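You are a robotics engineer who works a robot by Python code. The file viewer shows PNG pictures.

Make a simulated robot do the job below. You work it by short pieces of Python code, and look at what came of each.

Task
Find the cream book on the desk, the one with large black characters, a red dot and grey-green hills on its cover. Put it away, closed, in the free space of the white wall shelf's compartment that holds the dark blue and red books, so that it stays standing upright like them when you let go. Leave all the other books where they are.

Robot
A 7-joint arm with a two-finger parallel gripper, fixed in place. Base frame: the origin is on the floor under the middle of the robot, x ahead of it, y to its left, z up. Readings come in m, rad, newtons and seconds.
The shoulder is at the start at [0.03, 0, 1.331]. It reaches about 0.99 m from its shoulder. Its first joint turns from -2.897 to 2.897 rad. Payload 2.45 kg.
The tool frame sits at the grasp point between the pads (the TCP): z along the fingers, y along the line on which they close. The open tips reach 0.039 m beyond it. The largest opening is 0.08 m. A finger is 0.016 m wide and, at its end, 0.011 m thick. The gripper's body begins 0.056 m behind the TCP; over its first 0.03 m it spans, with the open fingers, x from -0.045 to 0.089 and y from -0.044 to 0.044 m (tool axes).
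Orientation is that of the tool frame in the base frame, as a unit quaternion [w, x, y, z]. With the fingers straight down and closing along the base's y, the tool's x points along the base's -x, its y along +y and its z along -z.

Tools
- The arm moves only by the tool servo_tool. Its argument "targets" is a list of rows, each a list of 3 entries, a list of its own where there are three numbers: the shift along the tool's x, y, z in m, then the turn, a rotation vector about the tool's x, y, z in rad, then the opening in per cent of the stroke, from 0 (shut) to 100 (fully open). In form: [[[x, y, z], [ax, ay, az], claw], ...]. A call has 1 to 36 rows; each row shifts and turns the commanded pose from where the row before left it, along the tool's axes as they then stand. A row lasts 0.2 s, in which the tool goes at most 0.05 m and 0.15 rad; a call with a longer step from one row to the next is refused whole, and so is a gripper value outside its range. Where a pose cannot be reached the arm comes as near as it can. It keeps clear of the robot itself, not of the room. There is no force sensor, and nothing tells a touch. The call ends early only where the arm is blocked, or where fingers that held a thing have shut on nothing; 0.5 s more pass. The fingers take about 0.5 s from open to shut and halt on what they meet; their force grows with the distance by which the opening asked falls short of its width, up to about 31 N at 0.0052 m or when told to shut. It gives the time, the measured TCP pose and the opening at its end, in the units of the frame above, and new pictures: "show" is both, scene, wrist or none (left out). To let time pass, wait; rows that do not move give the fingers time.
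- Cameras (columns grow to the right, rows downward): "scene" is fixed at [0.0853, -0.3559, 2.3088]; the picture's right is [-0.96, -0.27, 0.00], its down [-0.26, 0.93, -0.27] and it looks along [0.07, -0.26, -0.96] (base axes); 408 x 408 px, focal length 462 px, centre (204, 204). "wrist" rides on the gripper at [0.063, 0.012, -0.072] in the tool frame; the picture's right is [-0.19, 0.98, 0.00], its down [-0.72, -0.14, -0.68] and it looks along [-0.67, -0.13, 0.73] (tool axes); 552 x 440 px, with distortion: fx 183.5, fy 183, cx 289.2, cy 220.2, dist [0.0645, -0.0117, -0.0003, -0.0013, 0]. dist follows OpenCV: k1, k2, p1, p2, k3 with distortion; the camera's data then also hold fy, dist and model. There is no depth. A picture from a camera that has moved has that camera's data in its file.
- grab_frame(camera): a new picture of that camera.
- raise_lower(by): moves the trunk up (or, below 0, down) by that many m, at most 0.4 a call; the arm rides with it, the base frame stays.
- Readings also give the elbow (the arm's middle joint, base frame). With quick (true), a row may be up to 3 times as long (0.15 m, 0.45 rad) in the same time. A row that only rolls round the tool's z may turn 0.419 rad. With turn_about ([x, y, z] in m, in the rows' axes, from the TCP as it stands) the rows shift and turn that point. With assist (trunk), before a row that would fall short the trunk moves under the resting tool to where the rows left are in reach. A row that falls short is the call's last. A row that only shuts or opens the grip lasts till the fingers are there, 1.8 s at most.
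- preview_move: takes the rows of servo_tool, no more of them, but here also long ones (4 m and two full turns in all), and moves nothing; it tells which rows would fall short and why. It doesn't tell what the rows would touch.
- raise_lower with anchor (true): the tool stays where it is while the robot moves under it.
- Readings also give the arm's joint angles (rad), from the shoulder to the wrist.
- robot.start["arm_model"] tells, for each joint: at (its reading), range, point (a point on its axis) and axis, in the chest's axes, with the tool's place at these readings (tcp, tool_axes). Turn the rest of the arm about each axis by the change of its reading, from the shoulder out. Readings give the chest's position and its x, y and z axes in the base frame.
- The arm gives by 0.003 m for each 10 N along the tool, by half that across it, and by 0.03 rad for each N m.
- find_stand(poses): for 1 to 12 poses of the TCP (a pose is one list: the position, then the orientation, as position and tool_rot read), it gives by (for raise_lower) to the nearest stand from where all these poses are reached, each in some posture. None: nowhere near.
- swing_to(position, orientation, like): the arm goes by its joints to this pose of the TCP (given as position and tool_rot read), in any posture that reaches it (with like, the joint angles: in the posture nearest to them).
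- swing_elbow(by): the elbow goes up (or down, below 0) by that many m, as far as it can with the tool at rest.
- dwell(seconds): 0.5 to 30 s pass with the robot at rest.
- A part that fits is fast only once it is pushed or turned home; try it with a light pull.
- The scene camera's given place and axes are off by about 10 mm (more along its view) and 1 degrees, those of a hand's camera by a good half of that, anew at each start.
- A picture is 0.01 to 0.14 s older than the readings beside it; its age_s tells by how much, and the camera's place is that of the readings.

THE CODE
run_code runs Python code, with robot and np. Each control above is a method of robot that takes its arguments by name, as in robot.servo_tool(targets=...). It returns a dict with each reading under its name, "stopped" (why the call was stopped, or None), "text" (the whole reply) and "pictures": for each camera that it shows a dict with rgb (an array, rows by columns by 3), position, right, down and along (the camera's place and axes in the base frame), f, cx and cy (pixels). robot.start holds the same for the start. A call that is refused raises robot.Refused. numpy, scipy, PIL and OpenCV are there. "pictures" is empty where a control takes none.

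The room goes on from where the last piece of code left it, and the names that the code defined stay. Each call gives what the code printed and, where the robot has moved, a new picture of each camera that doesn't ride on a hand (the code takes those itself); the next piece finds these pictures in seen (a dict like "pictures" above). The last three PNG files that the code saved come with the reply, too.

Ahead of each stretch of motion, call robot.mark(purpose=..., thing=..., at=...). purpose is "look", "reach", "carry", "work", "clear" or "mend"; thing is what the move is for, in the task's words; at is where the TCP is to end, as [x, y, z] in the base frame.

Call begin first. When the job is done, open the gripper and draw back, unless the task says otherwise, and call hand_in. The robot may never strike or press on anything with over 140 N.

Request:
begin()

```text
The code runs in /workdir/runs/start0.
time_s: 0.0
position: [-0.1888, -0.3878, 1.6998]
tool_rot: [0.0, 0.0, 1.0, 0.0]
width: 0.0802
joint angles: [1.874, 0.202, -0.29, 0.972, 0.063, 1.974, -2.135]
elbow: [-0.0159, -0.1146, 1.7188]
trunk travel left (down, up): [-0.359, 0.181]
chest position: [0.0014, -0.0002, 1.3302]
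chest axes: [[1.0, 0.0001, -0.0001], [-0.0001, 1.0, 0.0001], [0.0001, -0.0001, 1.0]]
at 0 s; pictures: scene
```

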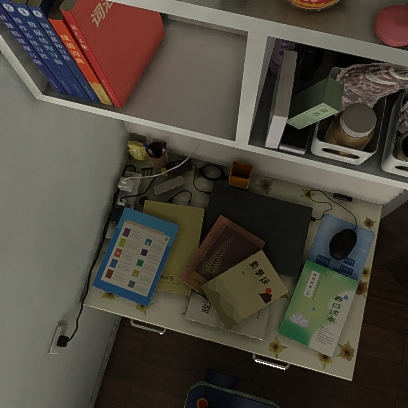

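```python
import cv2, json
from PIL import Image
np.set_printoptions(precision=4, suppress=True, linewidth=160)
for k,v in robot.start.items():
    if k=='pictures':
        for c,p in v.items():
            print(c,{a:(b if a!='rgb' else b.shape) for a,b in p.items()})
    else: print(k,v)
r=robot.grab_frame(camera='wrist')
w0=r['pictures']['wrist']
print({a:(b if a!='rgb' else b.shape) for a,b in w0.items()})
s0=robot.start['pictures']['scene']
Image.fromarray(s0['rgb']).resize((1224,1224),Image.BICUBIC).save('s0.png')
Image.fromarray(w0['rgb']).resize((1104,880),Image.BICUBIC).save('w0.png')
```

```text
stopped None
text time_s: 0.0
position: [-0.1888, -0.3878, 1.6998]
tool_rot: [0.0, 0.0, 1.0, 0.0]
width: 0.0802
joint angles: [1.874, 0.202, -0.29, 0.972, 0.063, 1.974, -2.135]
elbow: [-0.0159, -0.1146, 1.7188]
trunk travel left (down, up): [-0.359, 0.181]
chest position: [0.0014, -0.0002, 1.3302]
chest axes: [[1.0, 0.0001, -0.0001], [-0.0001, 1.0, 0.0001], [0.0001, -0.0001, 1.0]]
time_s 0.0
position [-0.1888, -0.3878, 1.6998]
tool_rot [0.0, 0.0, 1.0, 0.0]
width 0.0802
joint angles [1.874, 0.202, -0.29, 0.972, 0.063, 1.974, -2.135]
elbow [-0.0159, -0.1146, 1.7188]
trunk travel left (down, up) [-0.359, 0.181]
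chest position [0.0014, -0.0002, 1.3302]
chest axes [[1.0, 0.0001, -0.0001], [-0.0001, 1.0, 0.0001], [0.0001, -0.0001, 1.0]]
scene {'position': array([ 0.0853, -0.3559,  2.3088]), 'right': array([-0.9639, -0.2663,  0.    ]), 'down': array([-0.2567,  0.9292, -0.2658]), 'along': array([ 0.0708, -0.2562, -0.964 ]), 'f': 461.9, 'cx': 204.0, 'cy': 204.0, 'age_s': 0.109, 'rgb': (408, 408, 3)}
wrist {'position': array([-0.2523, -0.3786,  1.7711]), 'right': array([ 0.1944,  0.9809, -0.0015]), 'down': array([ 0.7175, -0.1411,  0.6821]), 'along': array([ 0.6689, -0.1336, -0.7313]), 'f': 183.5, 'cx': 289.2, 'cy': 220.2, 'fy': 183.0, 'dist': array([ 0.0645, -0.0117, -0.0003, -0.0013,  0.    ]), 'model': 'radial', 'age_s': 0.049, 'rgb': (440, 552, 3)}
arm_model {'at': [1.87413, 0.20281, -0.29025, 0.97197, 0.06266, 1.97414, -2.13401], 'range': [[-2.86234, 2.86234], [-1.46608, 2.05949], [-2.56563, 2.56563], [0.03491, 2.56563], [-2.86234, 2.86234], [-2.00713, 2.00713], [-3.00197, 3.00197]], 'point': [[0.0298, 0.0001, -0.1729], [0.0298, 0.0001, 0.0003], [0.0225, -0.0233, 0.1195], [-0.0165, -0.1099, 0.3899], [-0.065, -0.1912, 0.4733], [-0.1901, -0.3892, 0.5732], [-0.1901, -0.3892, 0.5032]], 'axis': [[0.0001, -0.0001, -1.0], [0.9543, -0.2987, 0.0002], [-0.0603, -0.1922, 0.9795], [0.8307, -0.5537, -0.0575], [-0.4912, -0.7776, 0.3926], [0.8455, -0.534, 0.0001], [0.0, -0.0002, -1.0]], 'slides': [False, False, False, False, False, False, False], 'tcp': [-0.1901, -0.3892, 0.3696], 'tool_axes': [[-1.0, 0.0, 0.0], [0.0, 1.0, -0.0002], [0.0, -0.0002, -1.0]]}
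{'position': array([-0.2523, -0.3786,  1.7711]), 'right': array([ 0.1944,  0.9809, -0.0015]), 'down': array([ 0.7175, -0.1411,  0.6821]), 'along': array([ 0.6689, -0.1336, -0.7313]), 'f': 183.5, 'cx': 289.2, 'cy': 220.2, 'fy': 183.0, 'dist': array([ 0.0645, -0.0117, -0.0003, -0.0013,  0.    ]), 'model': 'radial', 'age_s': 0.049, 'rgb': (440, 552, 3)}
at 0 s; pictures: s0.png, w0.png
```

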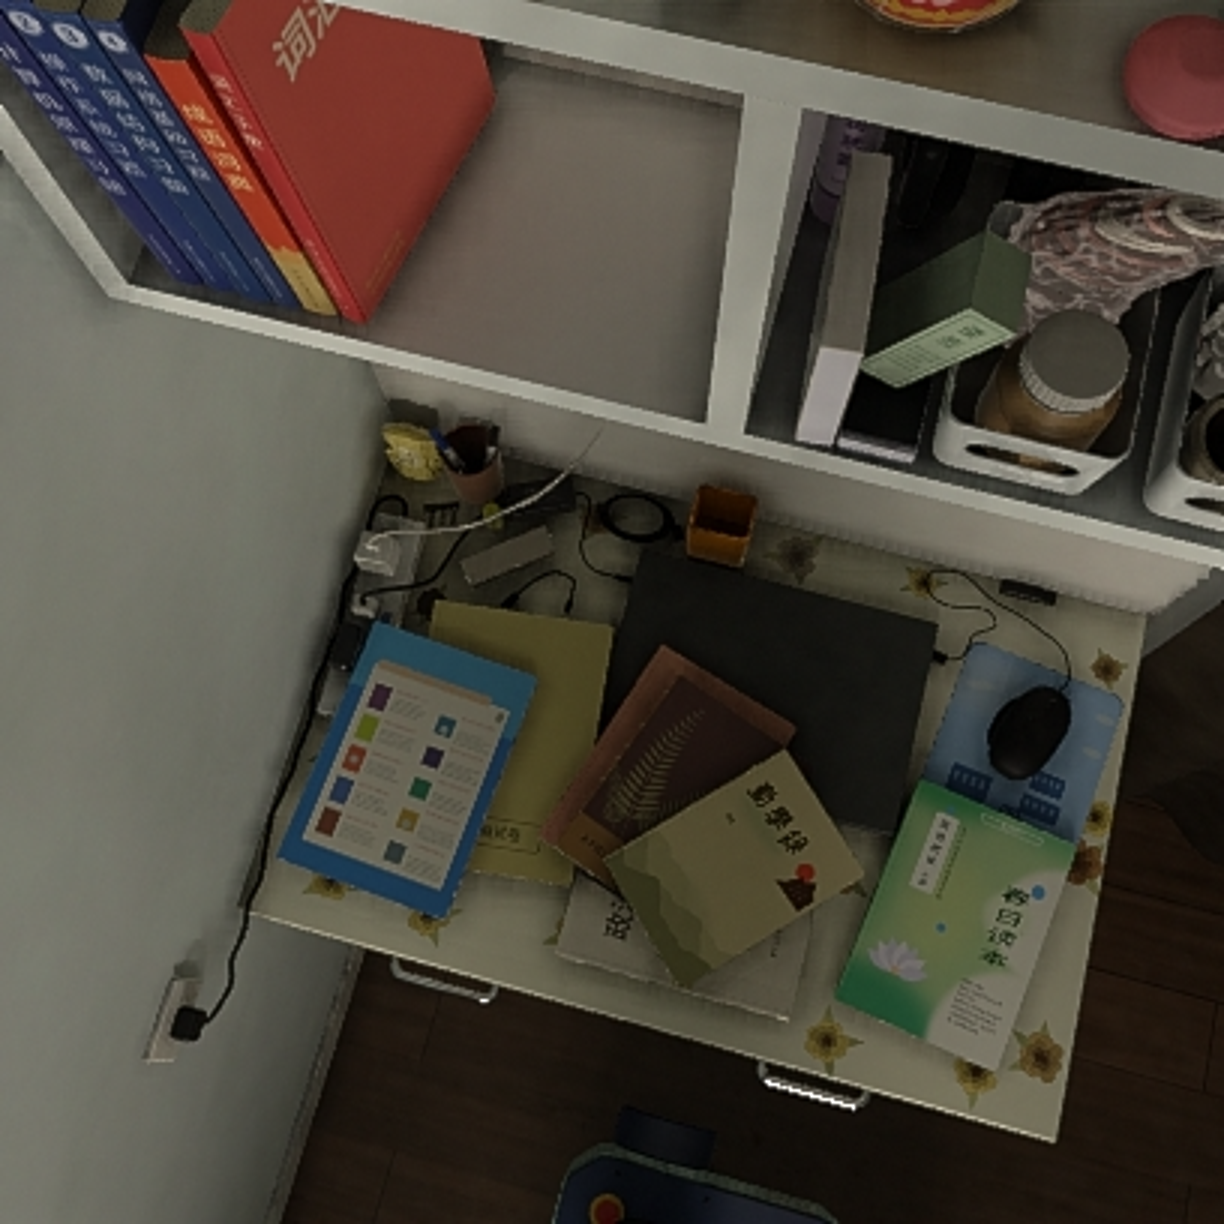

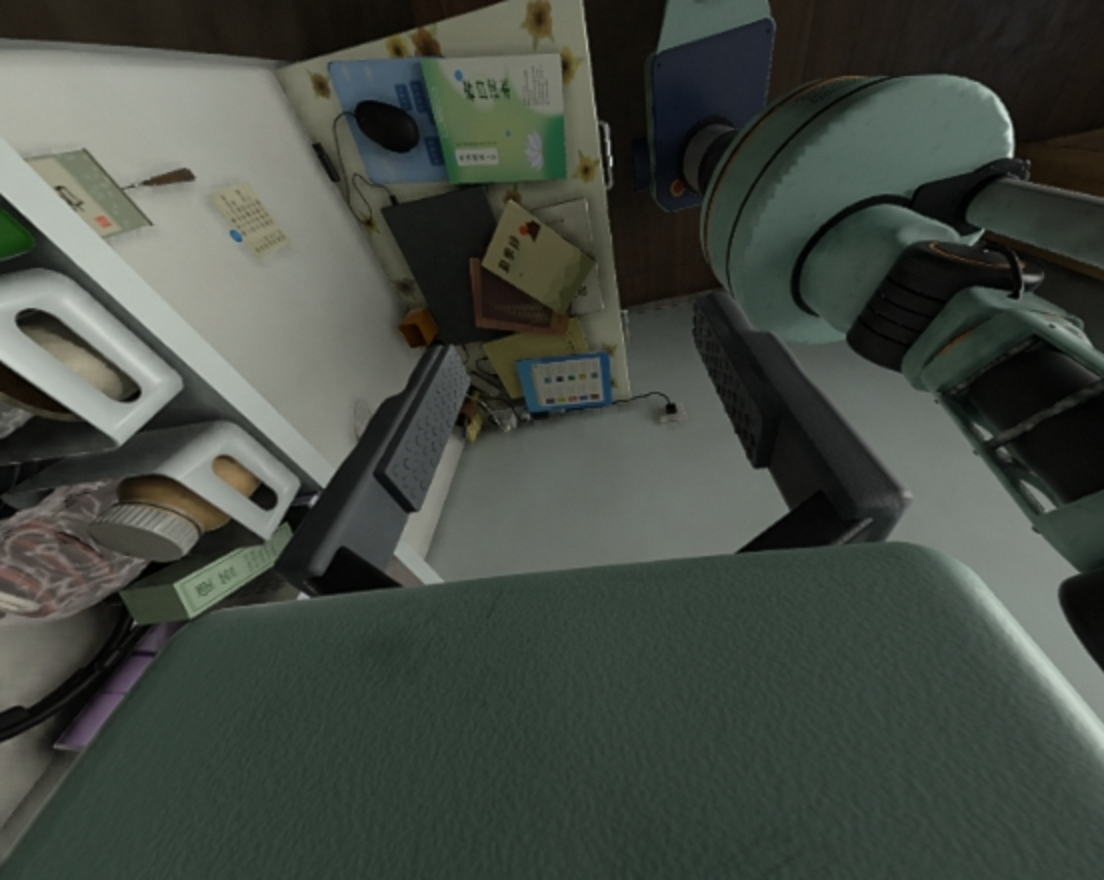

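```python
from scipy.spatial.transform import Rotation as Rot
from PIL import ImageDraw
def avg(cam,n=8):
    ps=[robot.grab_frame(camera=cam)['pictures'][cam] for _ in range(n)]
    p=dict(ps[-1]); p['rgb']=np.mean([q['rgb'].astype(float) for q in ps],0)
    return p
def crop(p,x0,y0,x1,y1,s,name,gain=1.0,gamma=1.0,pts=None,grid=10,lines=None):
    im=np.clip(p['rgb'].astype(float)*gain/255,0,1)**gamma*255
    im=im[y0:y1,x0:x1].astype(np.float32)
    im=cv2.resize(im,None,fx=s,fy=s,interpolation=cv2.INTER_CUBIC)
    I=Image.fromarray(np.clip(im,0,255).astype(np.uint8)); d=ImageDraw.Draw(I)
    T=lambda u,v:((u-x0+0.5)*s,(v-y0+0.5)*s)
    if grid:
        for u in range((x0//grid+1)*grid,x1,grid):
            X=T(u,0)[0]; d.line([X,0,X,8],fill=(255,255,0)); d.text((X+2,8),str(u),fill=(255,255,0))
        for v in range((y0//grid+1)*grid,y1,grid):
            Y=T(0,v)[1]; d.line([0,Y,8,Y],fill=(255,255,0)); d.text((10,Y-5),str(v),fill=(255,255,0))
    if pts is not None:
        for (u,v) in pts:
            X,Y=T(u,v); d.ellipse([X-3,Y-3,X+3,Y+3],outline=(255,0,255))
    if lines is not None:
        for L in lines:
            d.line([T(u,v) for u,v in L],fill=(0,255,255))
    I.save(name)
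def Kd(p):
    K=np.array([[p['f'],0,p['cx']],[0,p.get('fy',p['f']),p['cy']],[0,0,1.]])
    return K,np.array(p.get('dist',np.zeros(5)),float)
def Rc(p):
    R=np.array([p['right'],p['down'],p['along']]).T
    U,_,Vt=np.linalg.svd(R); return U@Vt
def ray(p,u,v):
    K,D=Kd(p); x=cv2.undistortPointsIter(np.array([[[u,v]]],float),K,D,None,None,(3,100,1e-9))[0,0]
    d=Rc(p)@np.array([x[0],x[1],1]); return np.array(p['position']),d/np.linalg.norm(d)
def proj(p,P):
    K,D=Kd(p); P=np.atleast_2d(P); Pc=(P-p['position'])@Rc(p)
    return cv2.projectPoints(Pc,np.zeros(3),np.zeros(3),K,D)[0][:,0]
def tri(*obs):
    A=np.zeros((3,3));b=np.zeros(3);rs=[ray(p,*uv) for p,uv in obs]
    for o,d in rs:
        M=np.eye(3)-np.outer(d,d);A+=M;b+=M@o
    X=np.linalg.solve(A,b)
    return X,[round(float(np.linalg.norm(np.cross(X-o,d))),4) for o,d in rs]
def onpl(p,u,v,val,ax=2):
    o,d=ray(p,u,v); return o+d*(val-o[ax])/d[ax]
S0=avg('scene',10);W0=avg('wrist',10)
crop(S0,170,200,310,350,8,'a.png',gain=1.6)
crop(W0,220,80,320,185,11,'b.png',gain=1.6)
crop(S0,0,0,280,170,5,'c.png',gain=1.4)
```

```text
at 0 s; pictures: a.png, b.png, c.png
```

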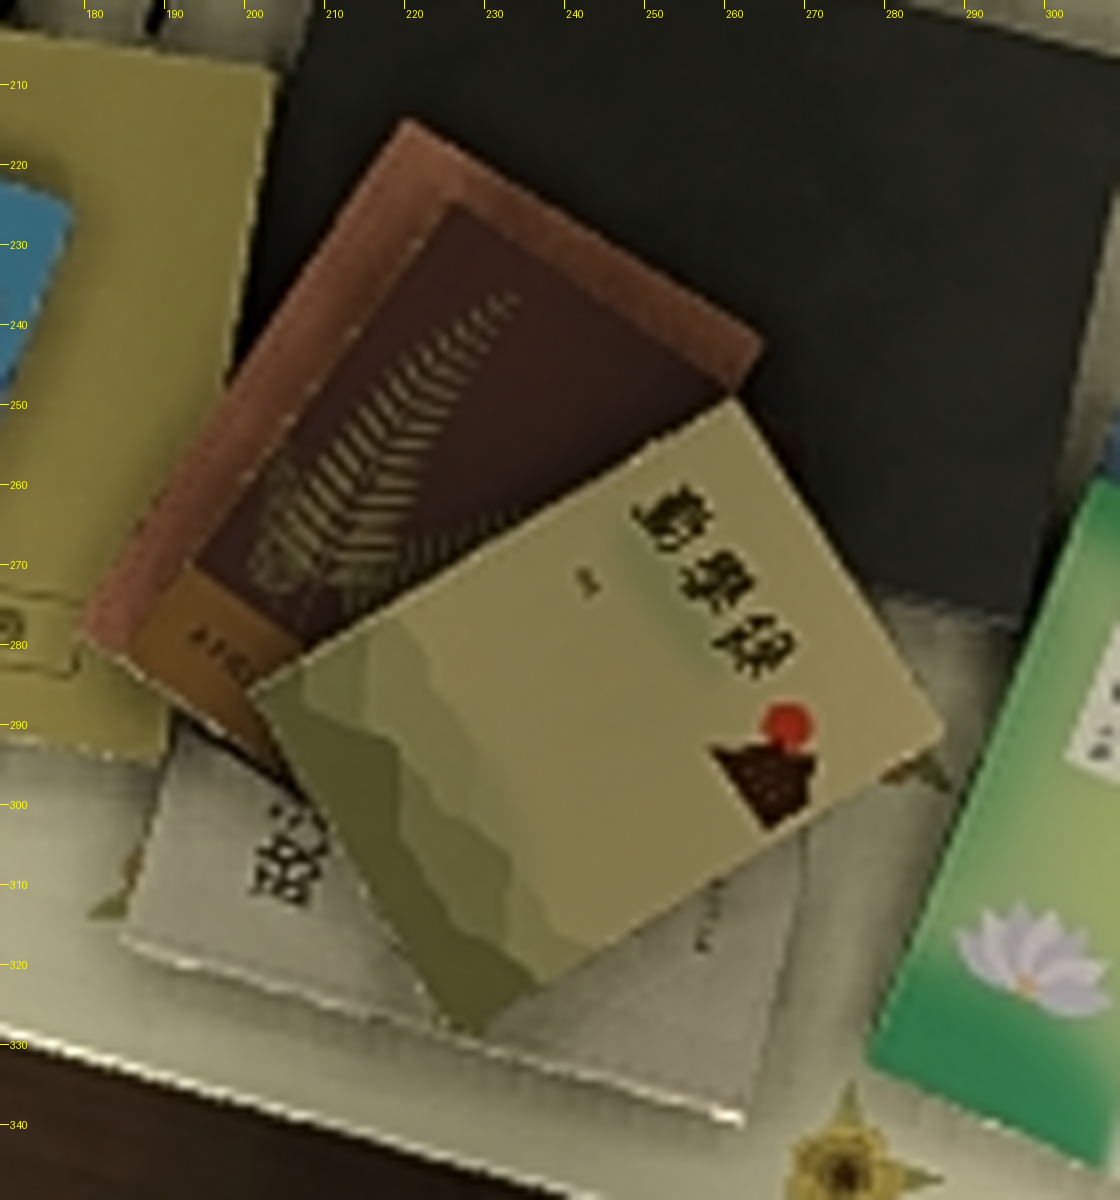

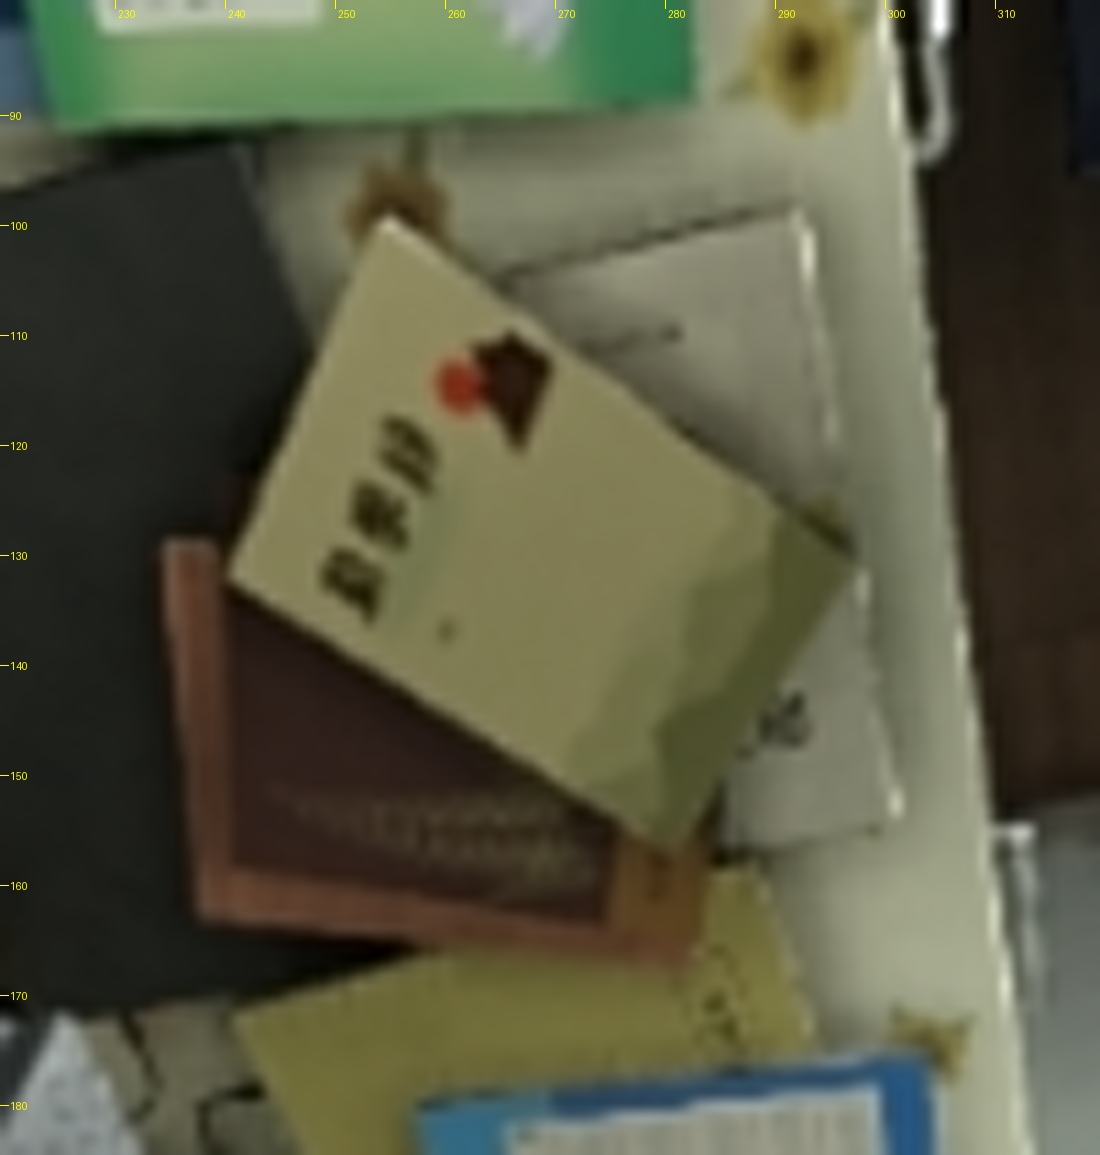

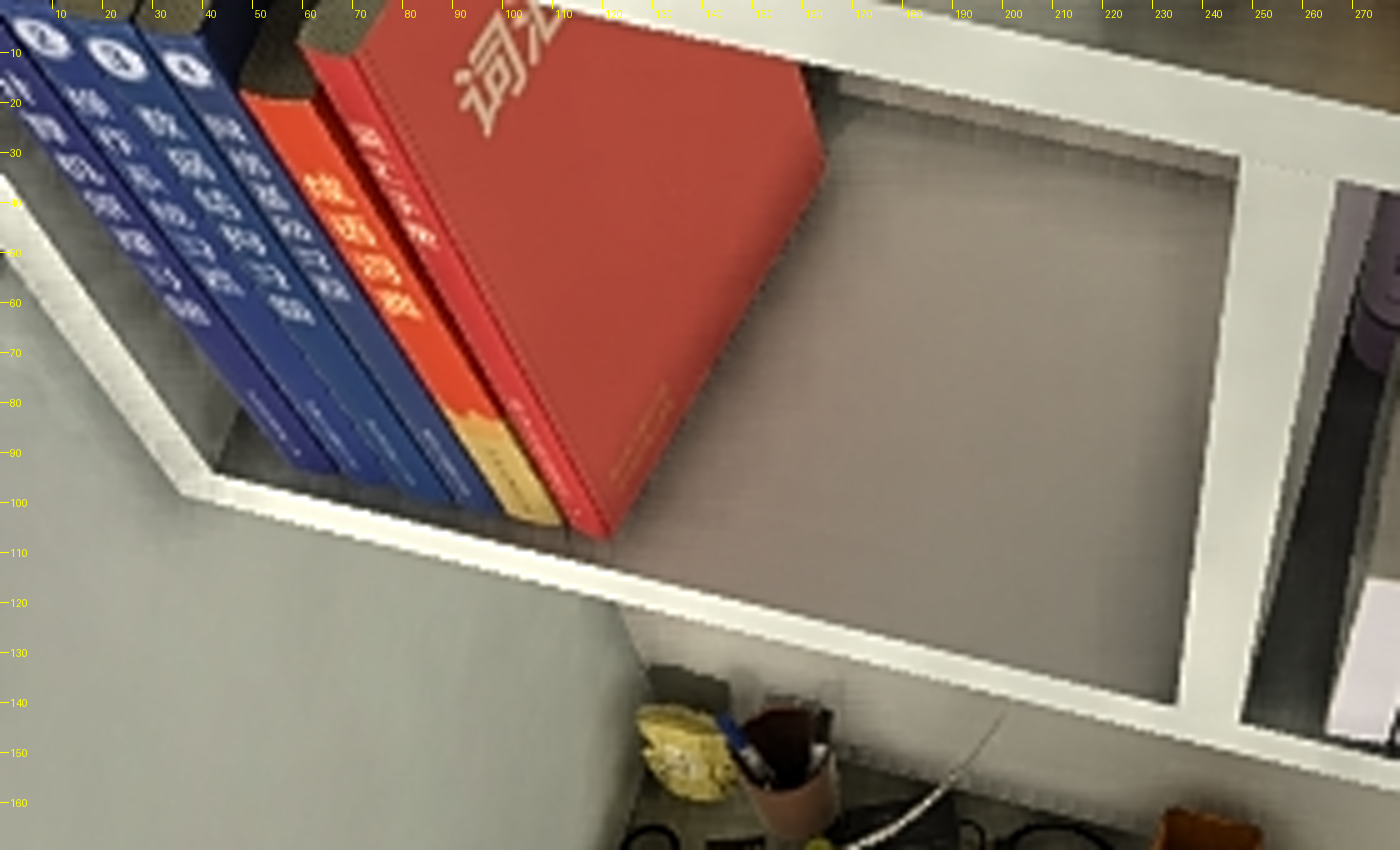

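```python
def c2(x0,y0,s): return lambda X,Y:(X/s+x0-0.5,Y/s+y0-0.5)
a=c2(170,200,8);b=c2(220,80,11)
M0={'TL':(a(733,395),b(228,578)),'TR':(a(948,735),b(385,222)),'BR':(a(462,1040),b(858,562)),'BL':(a(246,692),b(668,852)),
'dot':(a(787,727),b(459,386)),'pinkTL':(a(407,117),b(200,920)),'pinkTR':(a(766,343),b(163,540)),'brTL':(a(455,203),b(232,865)),
'greyBR':(a(742,1125),b(800,208)),'greyBL':(a(122,940),b(900,820)),'flower':(a(845,1170),b(802,58)),'greenBL':(a(866,1058),b(696,100)),'mark':(a(587,582),b(447,631))}
for k,(u,v) in M0.items(): print(k,*tri((S0,u),(W0,v)))
crop(S0,260,180,400,400,6,'a.png',gain=1.6)
crop(W0,120,0,330,230,6,'b.png',gain=1.6)
crop(W0,0,50,240,390,4,'c.png',gain=1.3)
```

```text
TL [-0.0204 -0.6429  0.8984] [0.0037, 0.0037]
TR [-0.1253 -0.5367  0.9202] [0.0045, 0.0045]
BR [ 0.0206 -0.3878  0.898 ] [0.0085, 0.0085]
BL [ 0.1309 -0.4916  0.8788] [0.0097, 0.0097]
dot [-0.0691 -0.5275  0.9042] [0.0064, 0.0064]
pinkTL [ 0.1305 -0.7263  0.8582] [0.0036, 0.0036]
pinkTR [-0.0305 -0.6729  0.8674] [0.0038, 0.0038]
brTL [ 0.1022 -0.6947  0.8732] [0.0048, 0.0048]
greyBR [-0.0911 -0.3884  0.8561] [0.0103, 0.0103]
greyBL [ 0.1542 -0.3889  0.8365] [0.0076, 0.0076]
flower [-0.1334 -0.3814  0.8472] [0.0086, 0.0086]
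greenBL [-0.1304 -0.422   0.8601] [0.0078, 0.0078]
mark [ 0.016  -0.561   0.8953] [0.0061, 0.0061]
at 0 s; pictures: a.png, b.png, c.png
```

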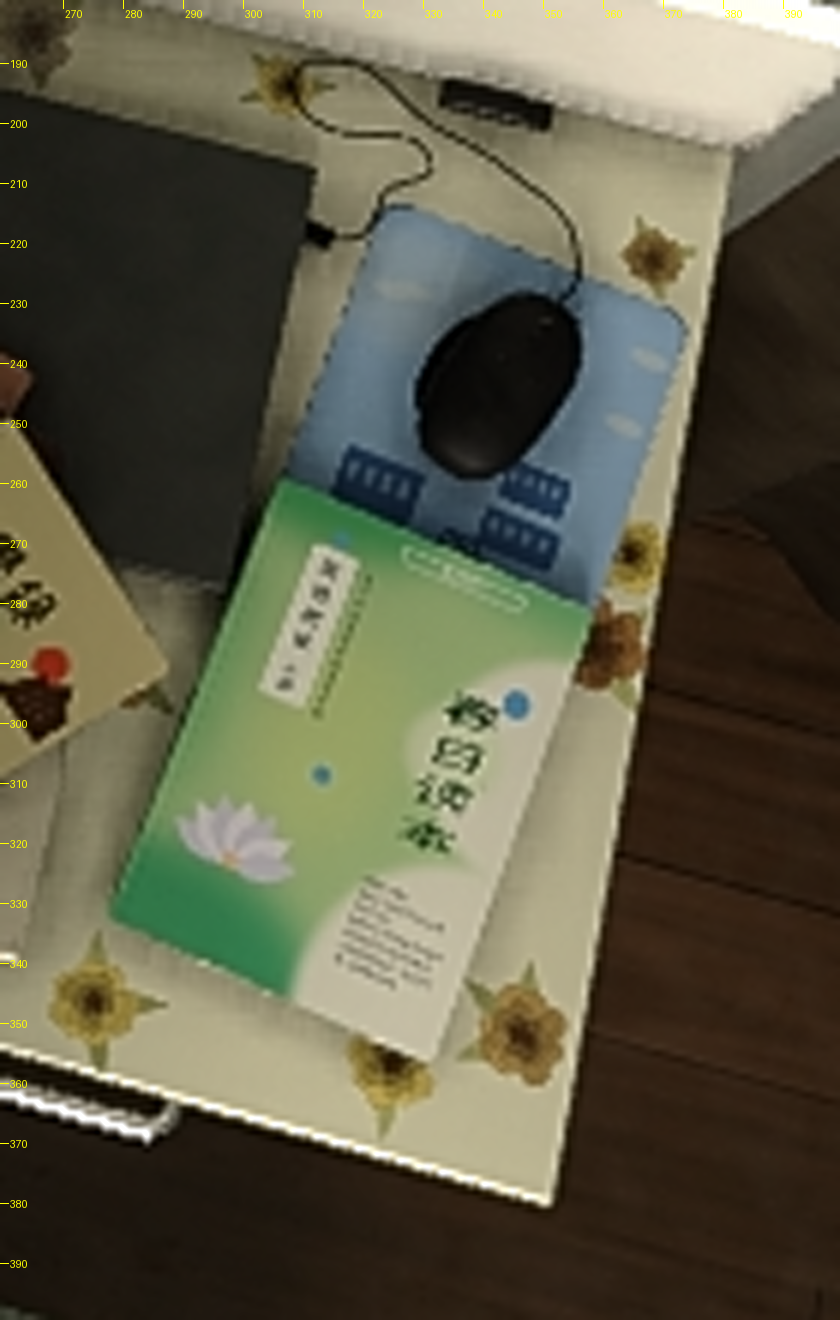

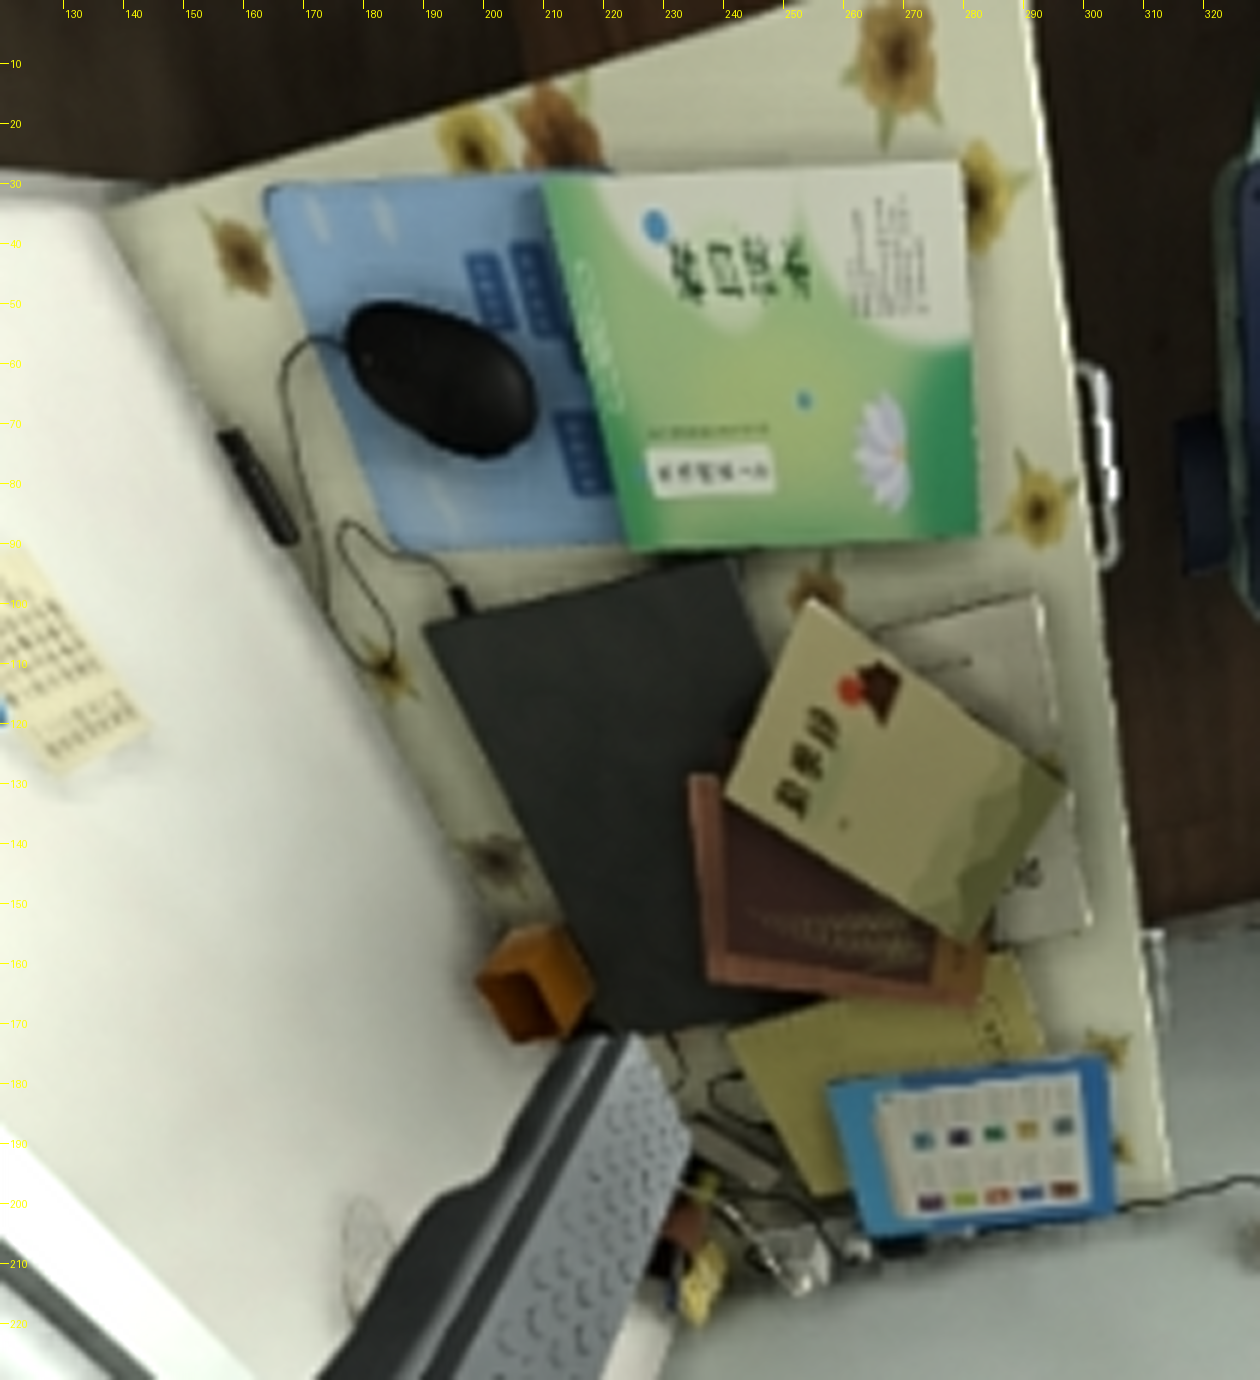

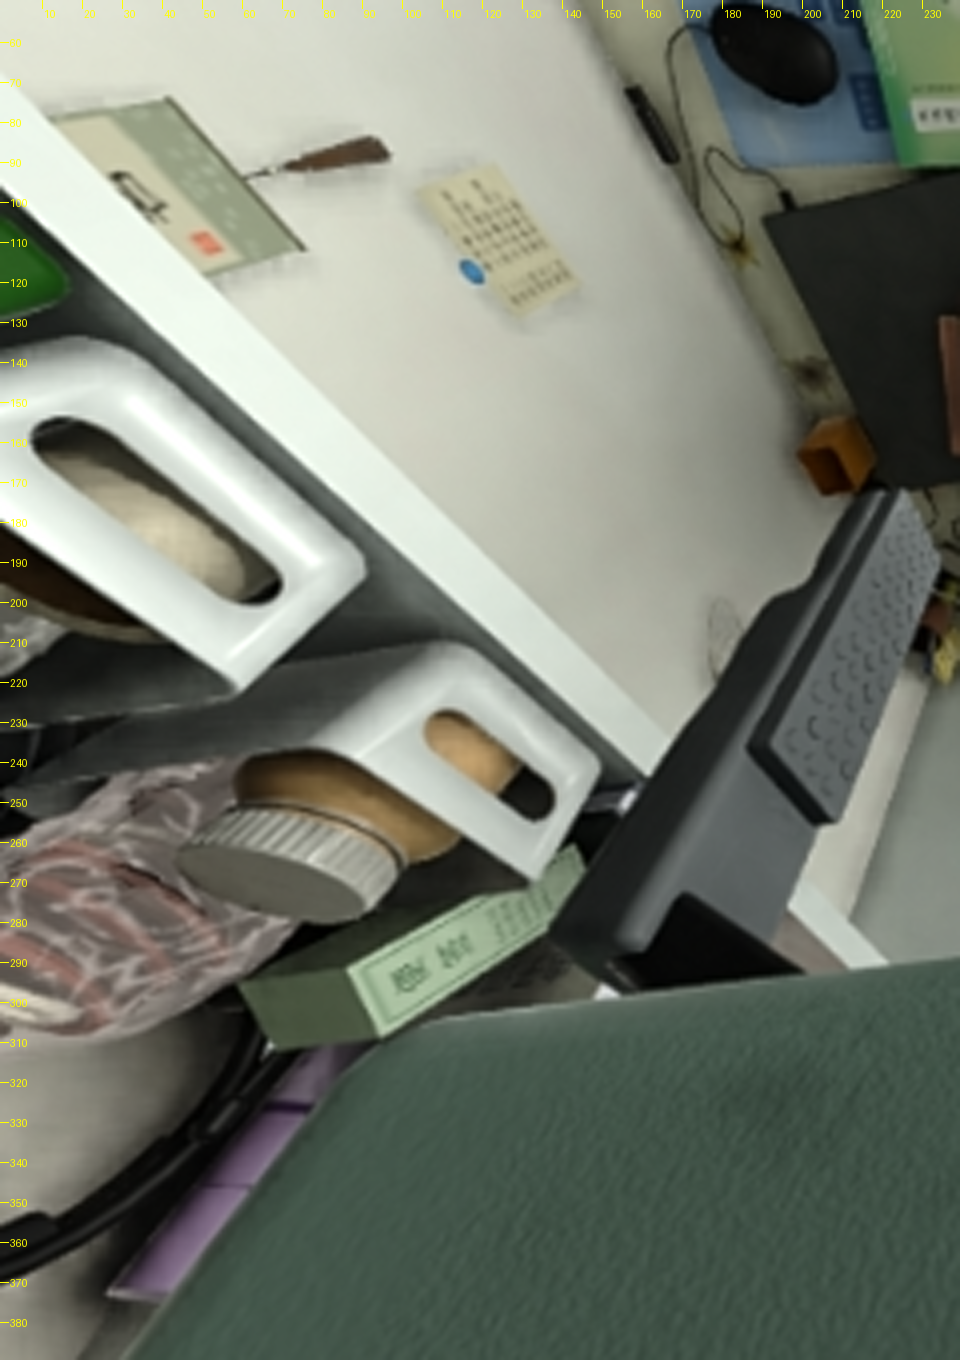

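```python
from scipy.optimize import least_squares
crop(S0,230,20,408,200,7,'a.png',gain=1.4)
crop(W0,30,190,180,330,8,'b.png',gain=1.3)
crop(S0,70,190,210,345,8,'c.png',gain=1.5)
```

```text
at 0 s; pictures: a.png, b.png, c.png
```

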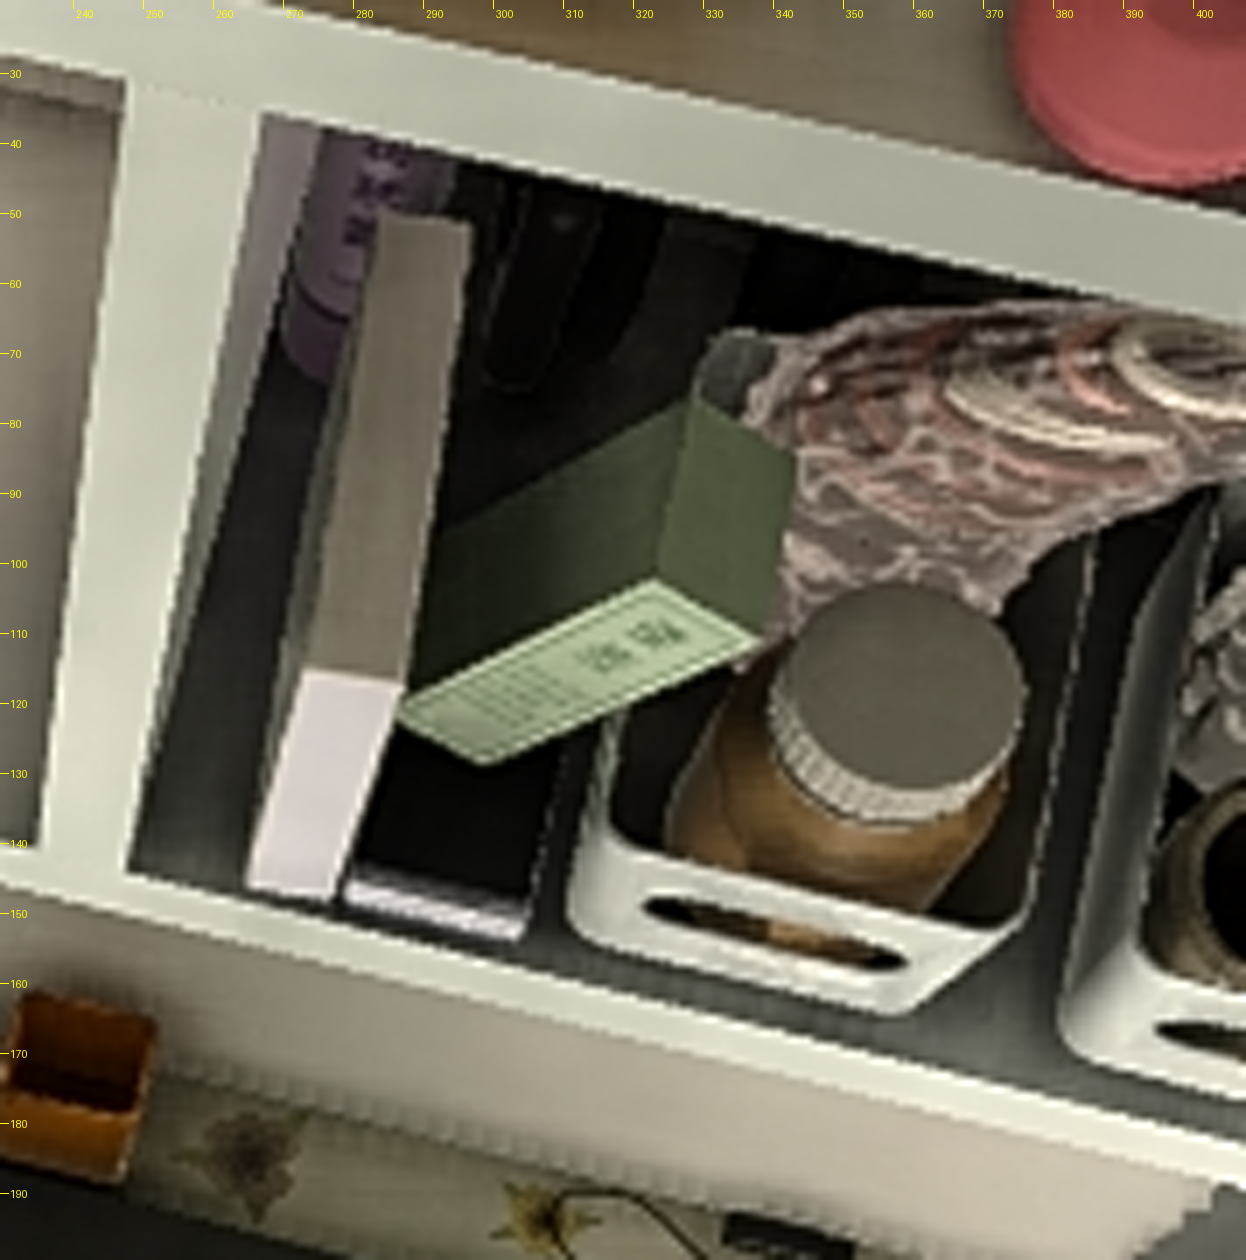

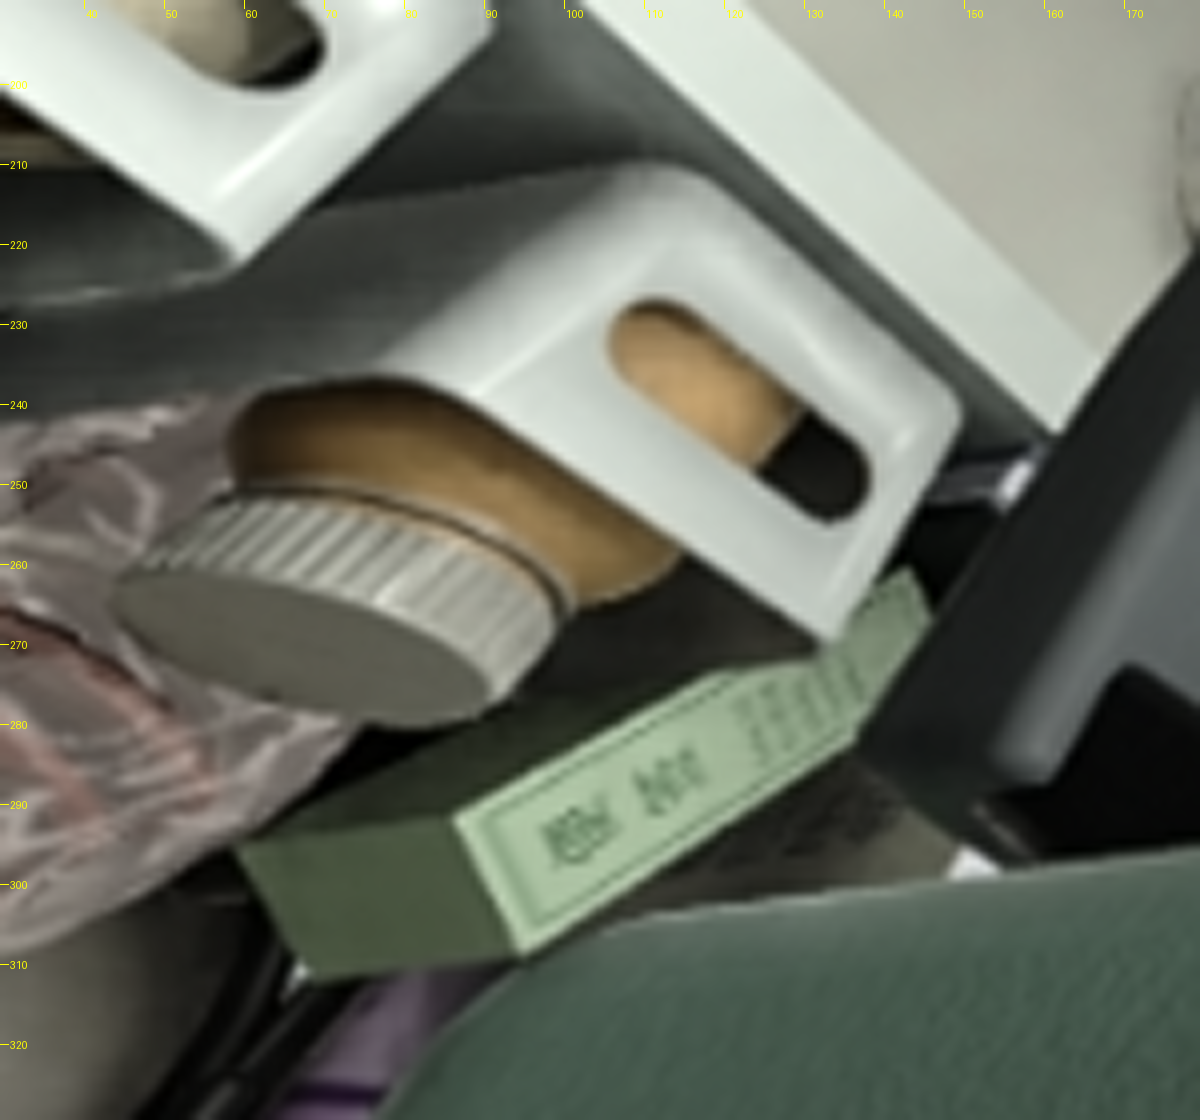

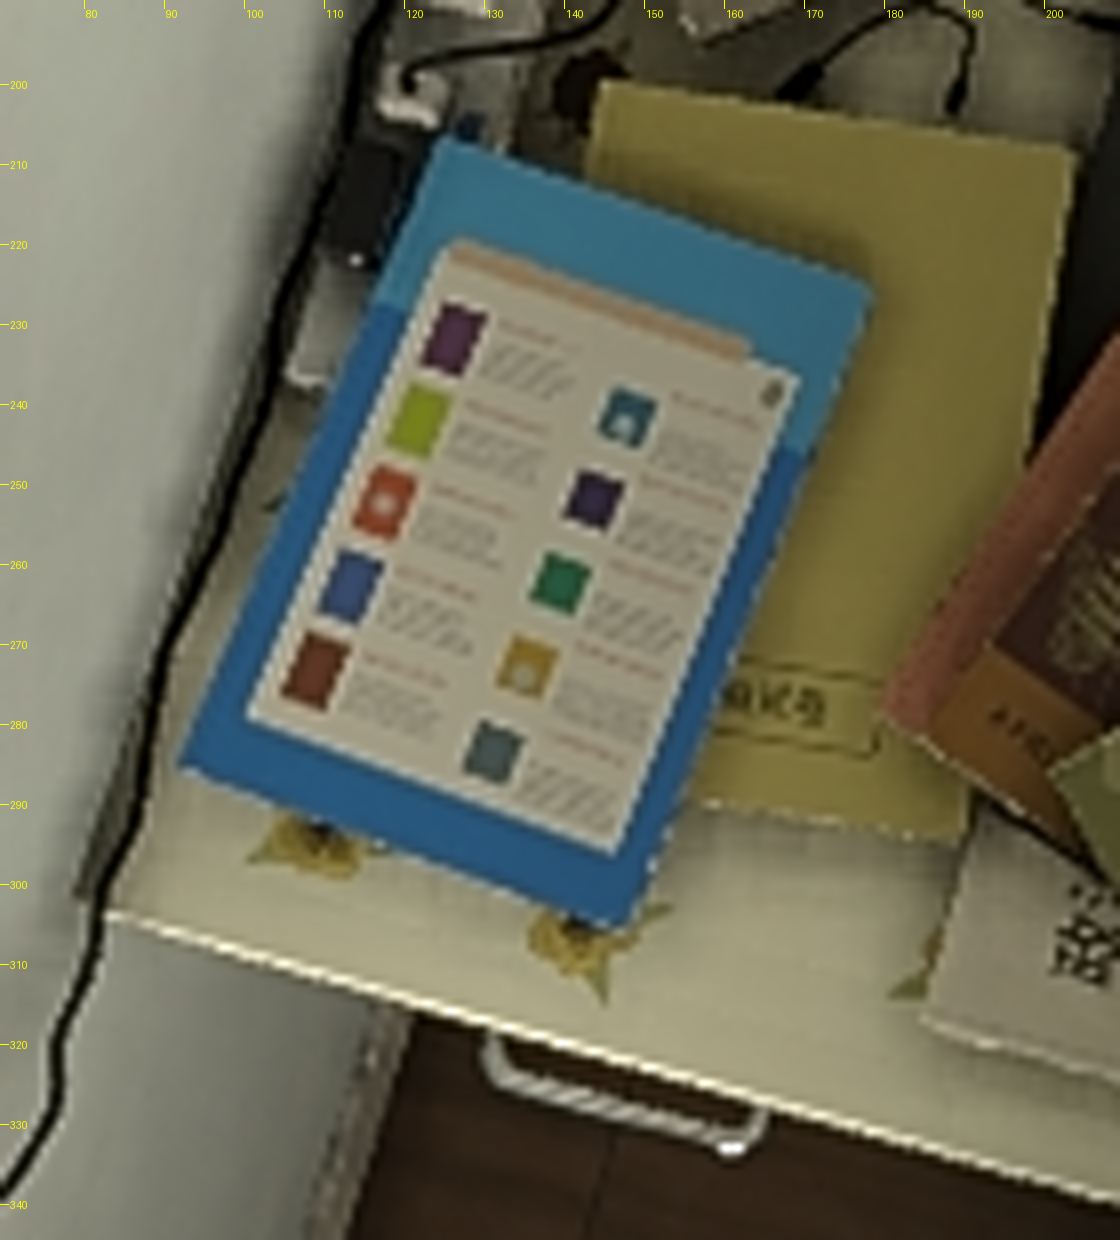

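```python
V={'S0':S0,'W0':W0}
OBS={}
def add(n,v,uv): OBS.setdefault(n,{})[v]=np.array(uv,float)
for k,(u,v) in M0.items(): add(k,'S0',u); add(k,'W0',v)
a=c2(260,180,6);b=c2(120,0,6)
for k,u,v in [('fl2',(521,1036),(897,54)),('fl3',(636,555),(473,151)),('fl4',(654,259),(242,258)),('fl5',(288,87),(385,668)),('gdot1',(516,705),(655,226)),('gdot2',(321,775),(804,400)),('greenBR',(430,1062),(958,160)),('greenTR',(594,608),(541,178)),('greenTL',(283,477),(632,549)),('lapTR',(316,170),(424,626)),('deskBackR',(733,148),(104,209))]:
    add(k,'S0',a(*u)); add(k,'W0',b(*v))
a=c2(70,190,8)
for k,u,v in [('b1',(628,418),(923,1140)),('b2',(594,499),(959,1137)),('b3',(560,582),(994,1133)),('b4',(527,667),(1029,1129)),('b5',(494,753),(1063,1126)),('b6',(454,340),(931,1202)),('b7',(315,671),(1064,1189)),('b8',(384,503),(998,1195)),('yelTR',(1078,150),(728,1033))]:
    add(k,'S0',a(*u)); add(k,'W0',b(*v))
a=c2(230,20,7);b=c2(30,190,8)
for k,u,v in [('gb1',(655,578),(521,957)),('gb2',(765,639),(453,820)),('gb3',(797,455),(236,848)),('gb4',(693,396),(313,980)),('gb5',(484,767),(908,566)),('lid',(900,686),(300,646))]:
    add(k,'S0',a(*u)); add(k,'W0',b(*v))
ZG={'desk':['flower','fl2','fl3','fl4','fl5','deskBackR'],'blue':['b%d'%i for i in range(1,9)],'green':['gdot1','gdot2','greenBR','greenTR','greenTL','greenBL'],'cream':['TL','TR','BR','BL','dot','mark']}
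# shelf lines: (view, uv, axis, (param for other two coords))  in a room frame turned by yaw
c=c2(0,0,5);w=c2(0,50,4)
SH={'yaw':0,'yf':-0.65,'z0':1.55,'zb':1.53,'z1':1.85,'xd':0.08,'xd2':0.06,'xl':0.45,'yb':-0.9,'yd':-0.33,'xr':-0.37}
LN=[('S0',c(215,473),0,('yf','z0')),('S0',c(1176,704),0,('yf','z0')),('S0',a(128,871),0,('yf','z0')),('S0',a(1240,1143),0,('yf','z0')),
('S0',c(182,494),0,('yf','zb')),('S0',a(1240,1189),0,('yf','zb')),('S0',a(5,886),0,('yf','zb')),
('W0',b(590,0),0,('yf','z0')),('W0',b(1055,432),0,('yf','z0')),('W0',w(0,188),0,('yf','z0')),('W0',w(790,905),0,('yf','z0')),('W0',w(848,965),0,('yf','z0')),
('W0',b(745,0),0,('yf','zb')),('W0',b(1103,360),0,('yf','zb')),('W0',w(200,272),0,('yf','zb')),('W0',w(888,962),0,('yf','zb')),
('S0',c(1240,157),0,('yf','z1')),('S0',c(540,2),0,('yf','z1')),('S0',a(1100,298),0,('yf','z1')),('S0',a(262,112),0,('yf','z1')),
('S0',c(1240,157),2,('xd','yf')),('S0',c(1176,704),2,('xd','yf')),('S0',a(262,112),2,('xd2','yf')),('S0',a(128,871),2,('xd2','yf')),
('S0',c(215,473),2,('xl','yf')),('S0',c(2,173),2,('xl','yf')),('S0',c(870,105),0,('yb','z0')),('S0',c(1235,182),0,('yb','z0')),
('S0',c2(70,190,8)(110,915),0,('yd','desk')),('S0',c2(260,180,6)(550,1203),0,('yd','desk')),('W0',c2(120,0,6)(1026,5),0,('yd','desk')),('W0',c2(120,0,6)(1166,1170),0,('yd','desk')),
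('S0',c2(260,180,6)(552,1203),1,('xr','desk')),('S0',c2(260,180,6)(733,148),1,('xr','desk')),('W0',c2(120,0,6)(780,2),1,('xr','desk')),('W0',c2(120,0,6)(180,186),1,('xr','desk'))]
def corr(p,e,e2=None):
    q=dict(p);R=Rc(p);pos=p['position']+R@e[:3];R=R@Rot.from_rotvec(e[3:6]).as_matrix()
    if e2 is not None: pos=pos+e2[:3];R=R@Rot.from_rotvec(e2[3:6]).as_matrix()
    q['position']=pos;q['right'],q['down'],q['along']=R.T; return q
def BA(verbose=True,zs={}):
    names=[n for n in OBS if len(OBS[n])>=2]
    P0=np.array([tri(*[(V[v],uv) for v,uv in OBS[n].items()])[0] for n in names])
    wv=[v for v in V if v[0]=='W']
    par=dict(SH)
    for g,l in ZG.items(): par[g]=np.mean([P0[names.index(n),2] for n in l if n in names])
    pk=list(par);n0=12+6*len(wv)
    x0=np.r_[np.zeros(n0),[par[k] for k in pk],P0.ravel()]
    byv={v:([i for i,n in enumerate(names) if v in OBS[n]],np.array([OBS[n][v] for n in names if v in OBS[n]])) for v in V}
    ld=[Rc(V[v]).T@ray(V[v],*uv)[1] for v,uv,_,_ in LN]
    def un(x):
        C={v:(corr(V[v],x[:6]) if v[0]=='S' else corr(V[v],x[6:12],x[12+6*wv.index(v):18+6*wv.index(v)])) for v in V}
        return C,dict(zip(pk,x[n0:n0+len(pk)])),x[n0+len(pk):].reshape(-1,3)
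    def f(x,det=False):
        C,q,P=un(x)
        r=[x[:6]/[.007,.007,.012,.012,.012,.012],x[6:12]/[.004,.004,.006,.007,.007,.007],x[12:n0]/np.tile([.001]*3+[.0015]*3,len(wv)),(x[n0:n0+len(pk)]-x0[n0:n0+len(pk)])/1.0]
        for v,(ii,uv) in byv.items():
            if not ii: continue
            e=proj(C[v],P[ii])-uv; r.append(e.ravel()/0.4)
            if det:
                print(v,'rms',e.std().round(2),[(names[i],ee.round(1)) for i,ee in zip(ii,e) if np.abs(ee).max()>0.9])
        for g,l in ZG.items(): r.append(np.array([(P[names.index(n),2]-q[g])/zs.get(g,0.0007) for n in l if n in names]))
        Rz=Rot.from_rotvec([0,0,q['yaw']]).as_matrix();RR={v:Rc(C[v]) for v in C};rl=[]
        for (v,uv,ax,ks),d in zip(LN,ld):
            p=np.zeros(3);p[[i for i in range(3) if i!=ax]]=[q[k] for k in ks]
            n=np.cross(Rz@p-C[v]['position'],Rz[:,ax]);rl.append(n@(RR[v]@d)/np.linalg.norm(n)*V[v]['f']/0.4)
        if det: print('lines',(np.array(rl)*0.4).round(1))
        return np.concatenate(r+[rl])
    s=least_squares(f,x0,loss='soft_l1',f_scale=2.0,x_scale='jac')
    C,q,P=un(s.x); sd=np.sqrt(np.diag(np.linalg.inv(s.jac.T@s.jac)))
    if verbose:
        f(s.x,True);print('scene',s.x[:6],'wrist',s.x[6:12],'sd',sd[6:12])
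        print({k:(round(float(q[k]),4),round(float(sd[n0+i]),4)) for i,k in enumerate(pk)})
    return C,q,dict(zip(names,P)),s.x[:6],s.x[6:12]
C,Q,PT,eS,eW=BA()
for n in PT: print(n,PT[n])
for u,v in [('TL','TR'),('TR','BR'),('BR','BL'),('BL','TL')]: print(u,v,np.linalg.norm(PT[u]-PT[v]))
print('red',onpl(C['S0'],*c(610,540),Q['z0']),onpl(C['S0'],*c(826,165),Q['z0']))
```

```text
S0 rms 0.21 [('lid', array([ 1. , -0.4]))]
W0 rms 0.21 []
lines [ 0.   0.6  0.1 -0.  -0.1 -0.4 -0.3 -0.4  0.   0.3 -0.6 -0.   0.   0.2  0.1  0.1  0.1  0.2 -0.2 -0.1  0.1 -0.2 -0.2  0.3  0.2 -0.2 -0.3  0.3 -0.1 -0.  -0.1
  0.4 -0.1  0.3 -0.4  0. ]
scene [ 0.0013 -0.0058  0.0046  0.0122 -0.0173  0.0038] wrist [ 0.0019 -0.0003 -0.0007 -0.0022  0.0006 -0.0021] sd [0.0038 0.004  0.0051 0.0031 0.0054 0.0053]
{'yaw': (0.0039, 0.0063), 'yf': (-0.7181, 0.0072), 'z0': (1.5014, 0.0074), 'zb': (1.4738, 0.0077), 'z1': (1.8266, 0.0049), 'xd': (0.1359, 0.0069), 'xd2': (0.1114, 0.0066), 'xl': (0.5253, 0.0126), 'yb': (-0.9463, 0.0107), 'yd': (-0.3538, 0.0066), 'xr': (-0.3753, 0.0071), 'desk': (0.7309, 0.0213), 'blue': (0.7755, 0.0197), 'green': (0.7468, 0.0207), 'cream': (0.8087, 0.0189)}
TL [ 0.0054 -0.6741  0.8086]
TR [-0.1083 -0.5628  0.8087]
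BR [ 0.0485 -0.3978  0.8087]
BL [ 0.1647 -0.5063  0.8086]
dot [-0.0471 -0.5497  0.8086]
pinkTL [ 0.1663 -0.7606  0.7784]
pinkTR [-0.0048 -0.7079  0.7694]
brTL [ 0.1363 -0.7268  0.7919]
greyBR [-0.0708 -0.3984  0.7512]
greyBL [ 0.1897 -0.3995  0.7598]
flower [-0.1169 -0.3917  0.731 ]
greenBL [-0.1136 -0.4361  0.7468]
mark [ 0.0442 -0.5845  0.8086]
fl2 [-0.3437 -0.4345  0.7309]
fl3 [-0.3552 -0.7065  0.731 ]
fl4 [-0.337  -0.8798  0.731 ]
fl5 [-0.1116 -0.9274  0.7309]
gdot1 [-0.3038 -0.6046  0.7468]
gdot2 [-0.2085 -0.5389  0.7468]
greenBR [-0.2952 -0.4078  0.7467]
greenTR [-0.3354 -0.6672  0.7468]
greenTL [-0.1534 -0.694   0.7468]
lapTR [-0.1348 -0.8742  0.7488]
deskBackR [-0.3703 -0.955   0.7308]
b1 [ 0.3773 -0.6046  0.7755]
b2 [ 0.3807 -0.5675  0.7755]
b3 [ 0.3837 -0.5302  0.7755]
b4 [ 0.3861 -0.4928  0.7755]
b5 [ 0.3885 -0.4558  0.7755]
b6 [ 0.4589 -0.6171  0.7755]
b7 [ 0.4706 -0.4682  0.7755]
b8 [ 0.4652 -0.5425  0.7755]
yelTR [ 0.2265 -0.7697  0.7639]
gb1 [ 0.0104 -0.7599  1.6362]
gb2 [-0.0189 -0.7601  1.6203]
gb3 [-0.0177 -0.8104  1.6201]
gb4 [ 0.011  -0.809   1.6358]
gb5 [ 0.0298 -0.7596  1.527 ]
lid [-0.057  -0.7685  1.6022]
TL TR 0.15908683625394138
TR BR 0.22763777557525214
BR BL 0.15893321170767843
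BL TL 0.23129101405676053
red [ 0.3679 -0.7285  1.5014] [ 0.336  -0.912   1.5014]
at 0 s; pictures: none, as the robot has not moved
```

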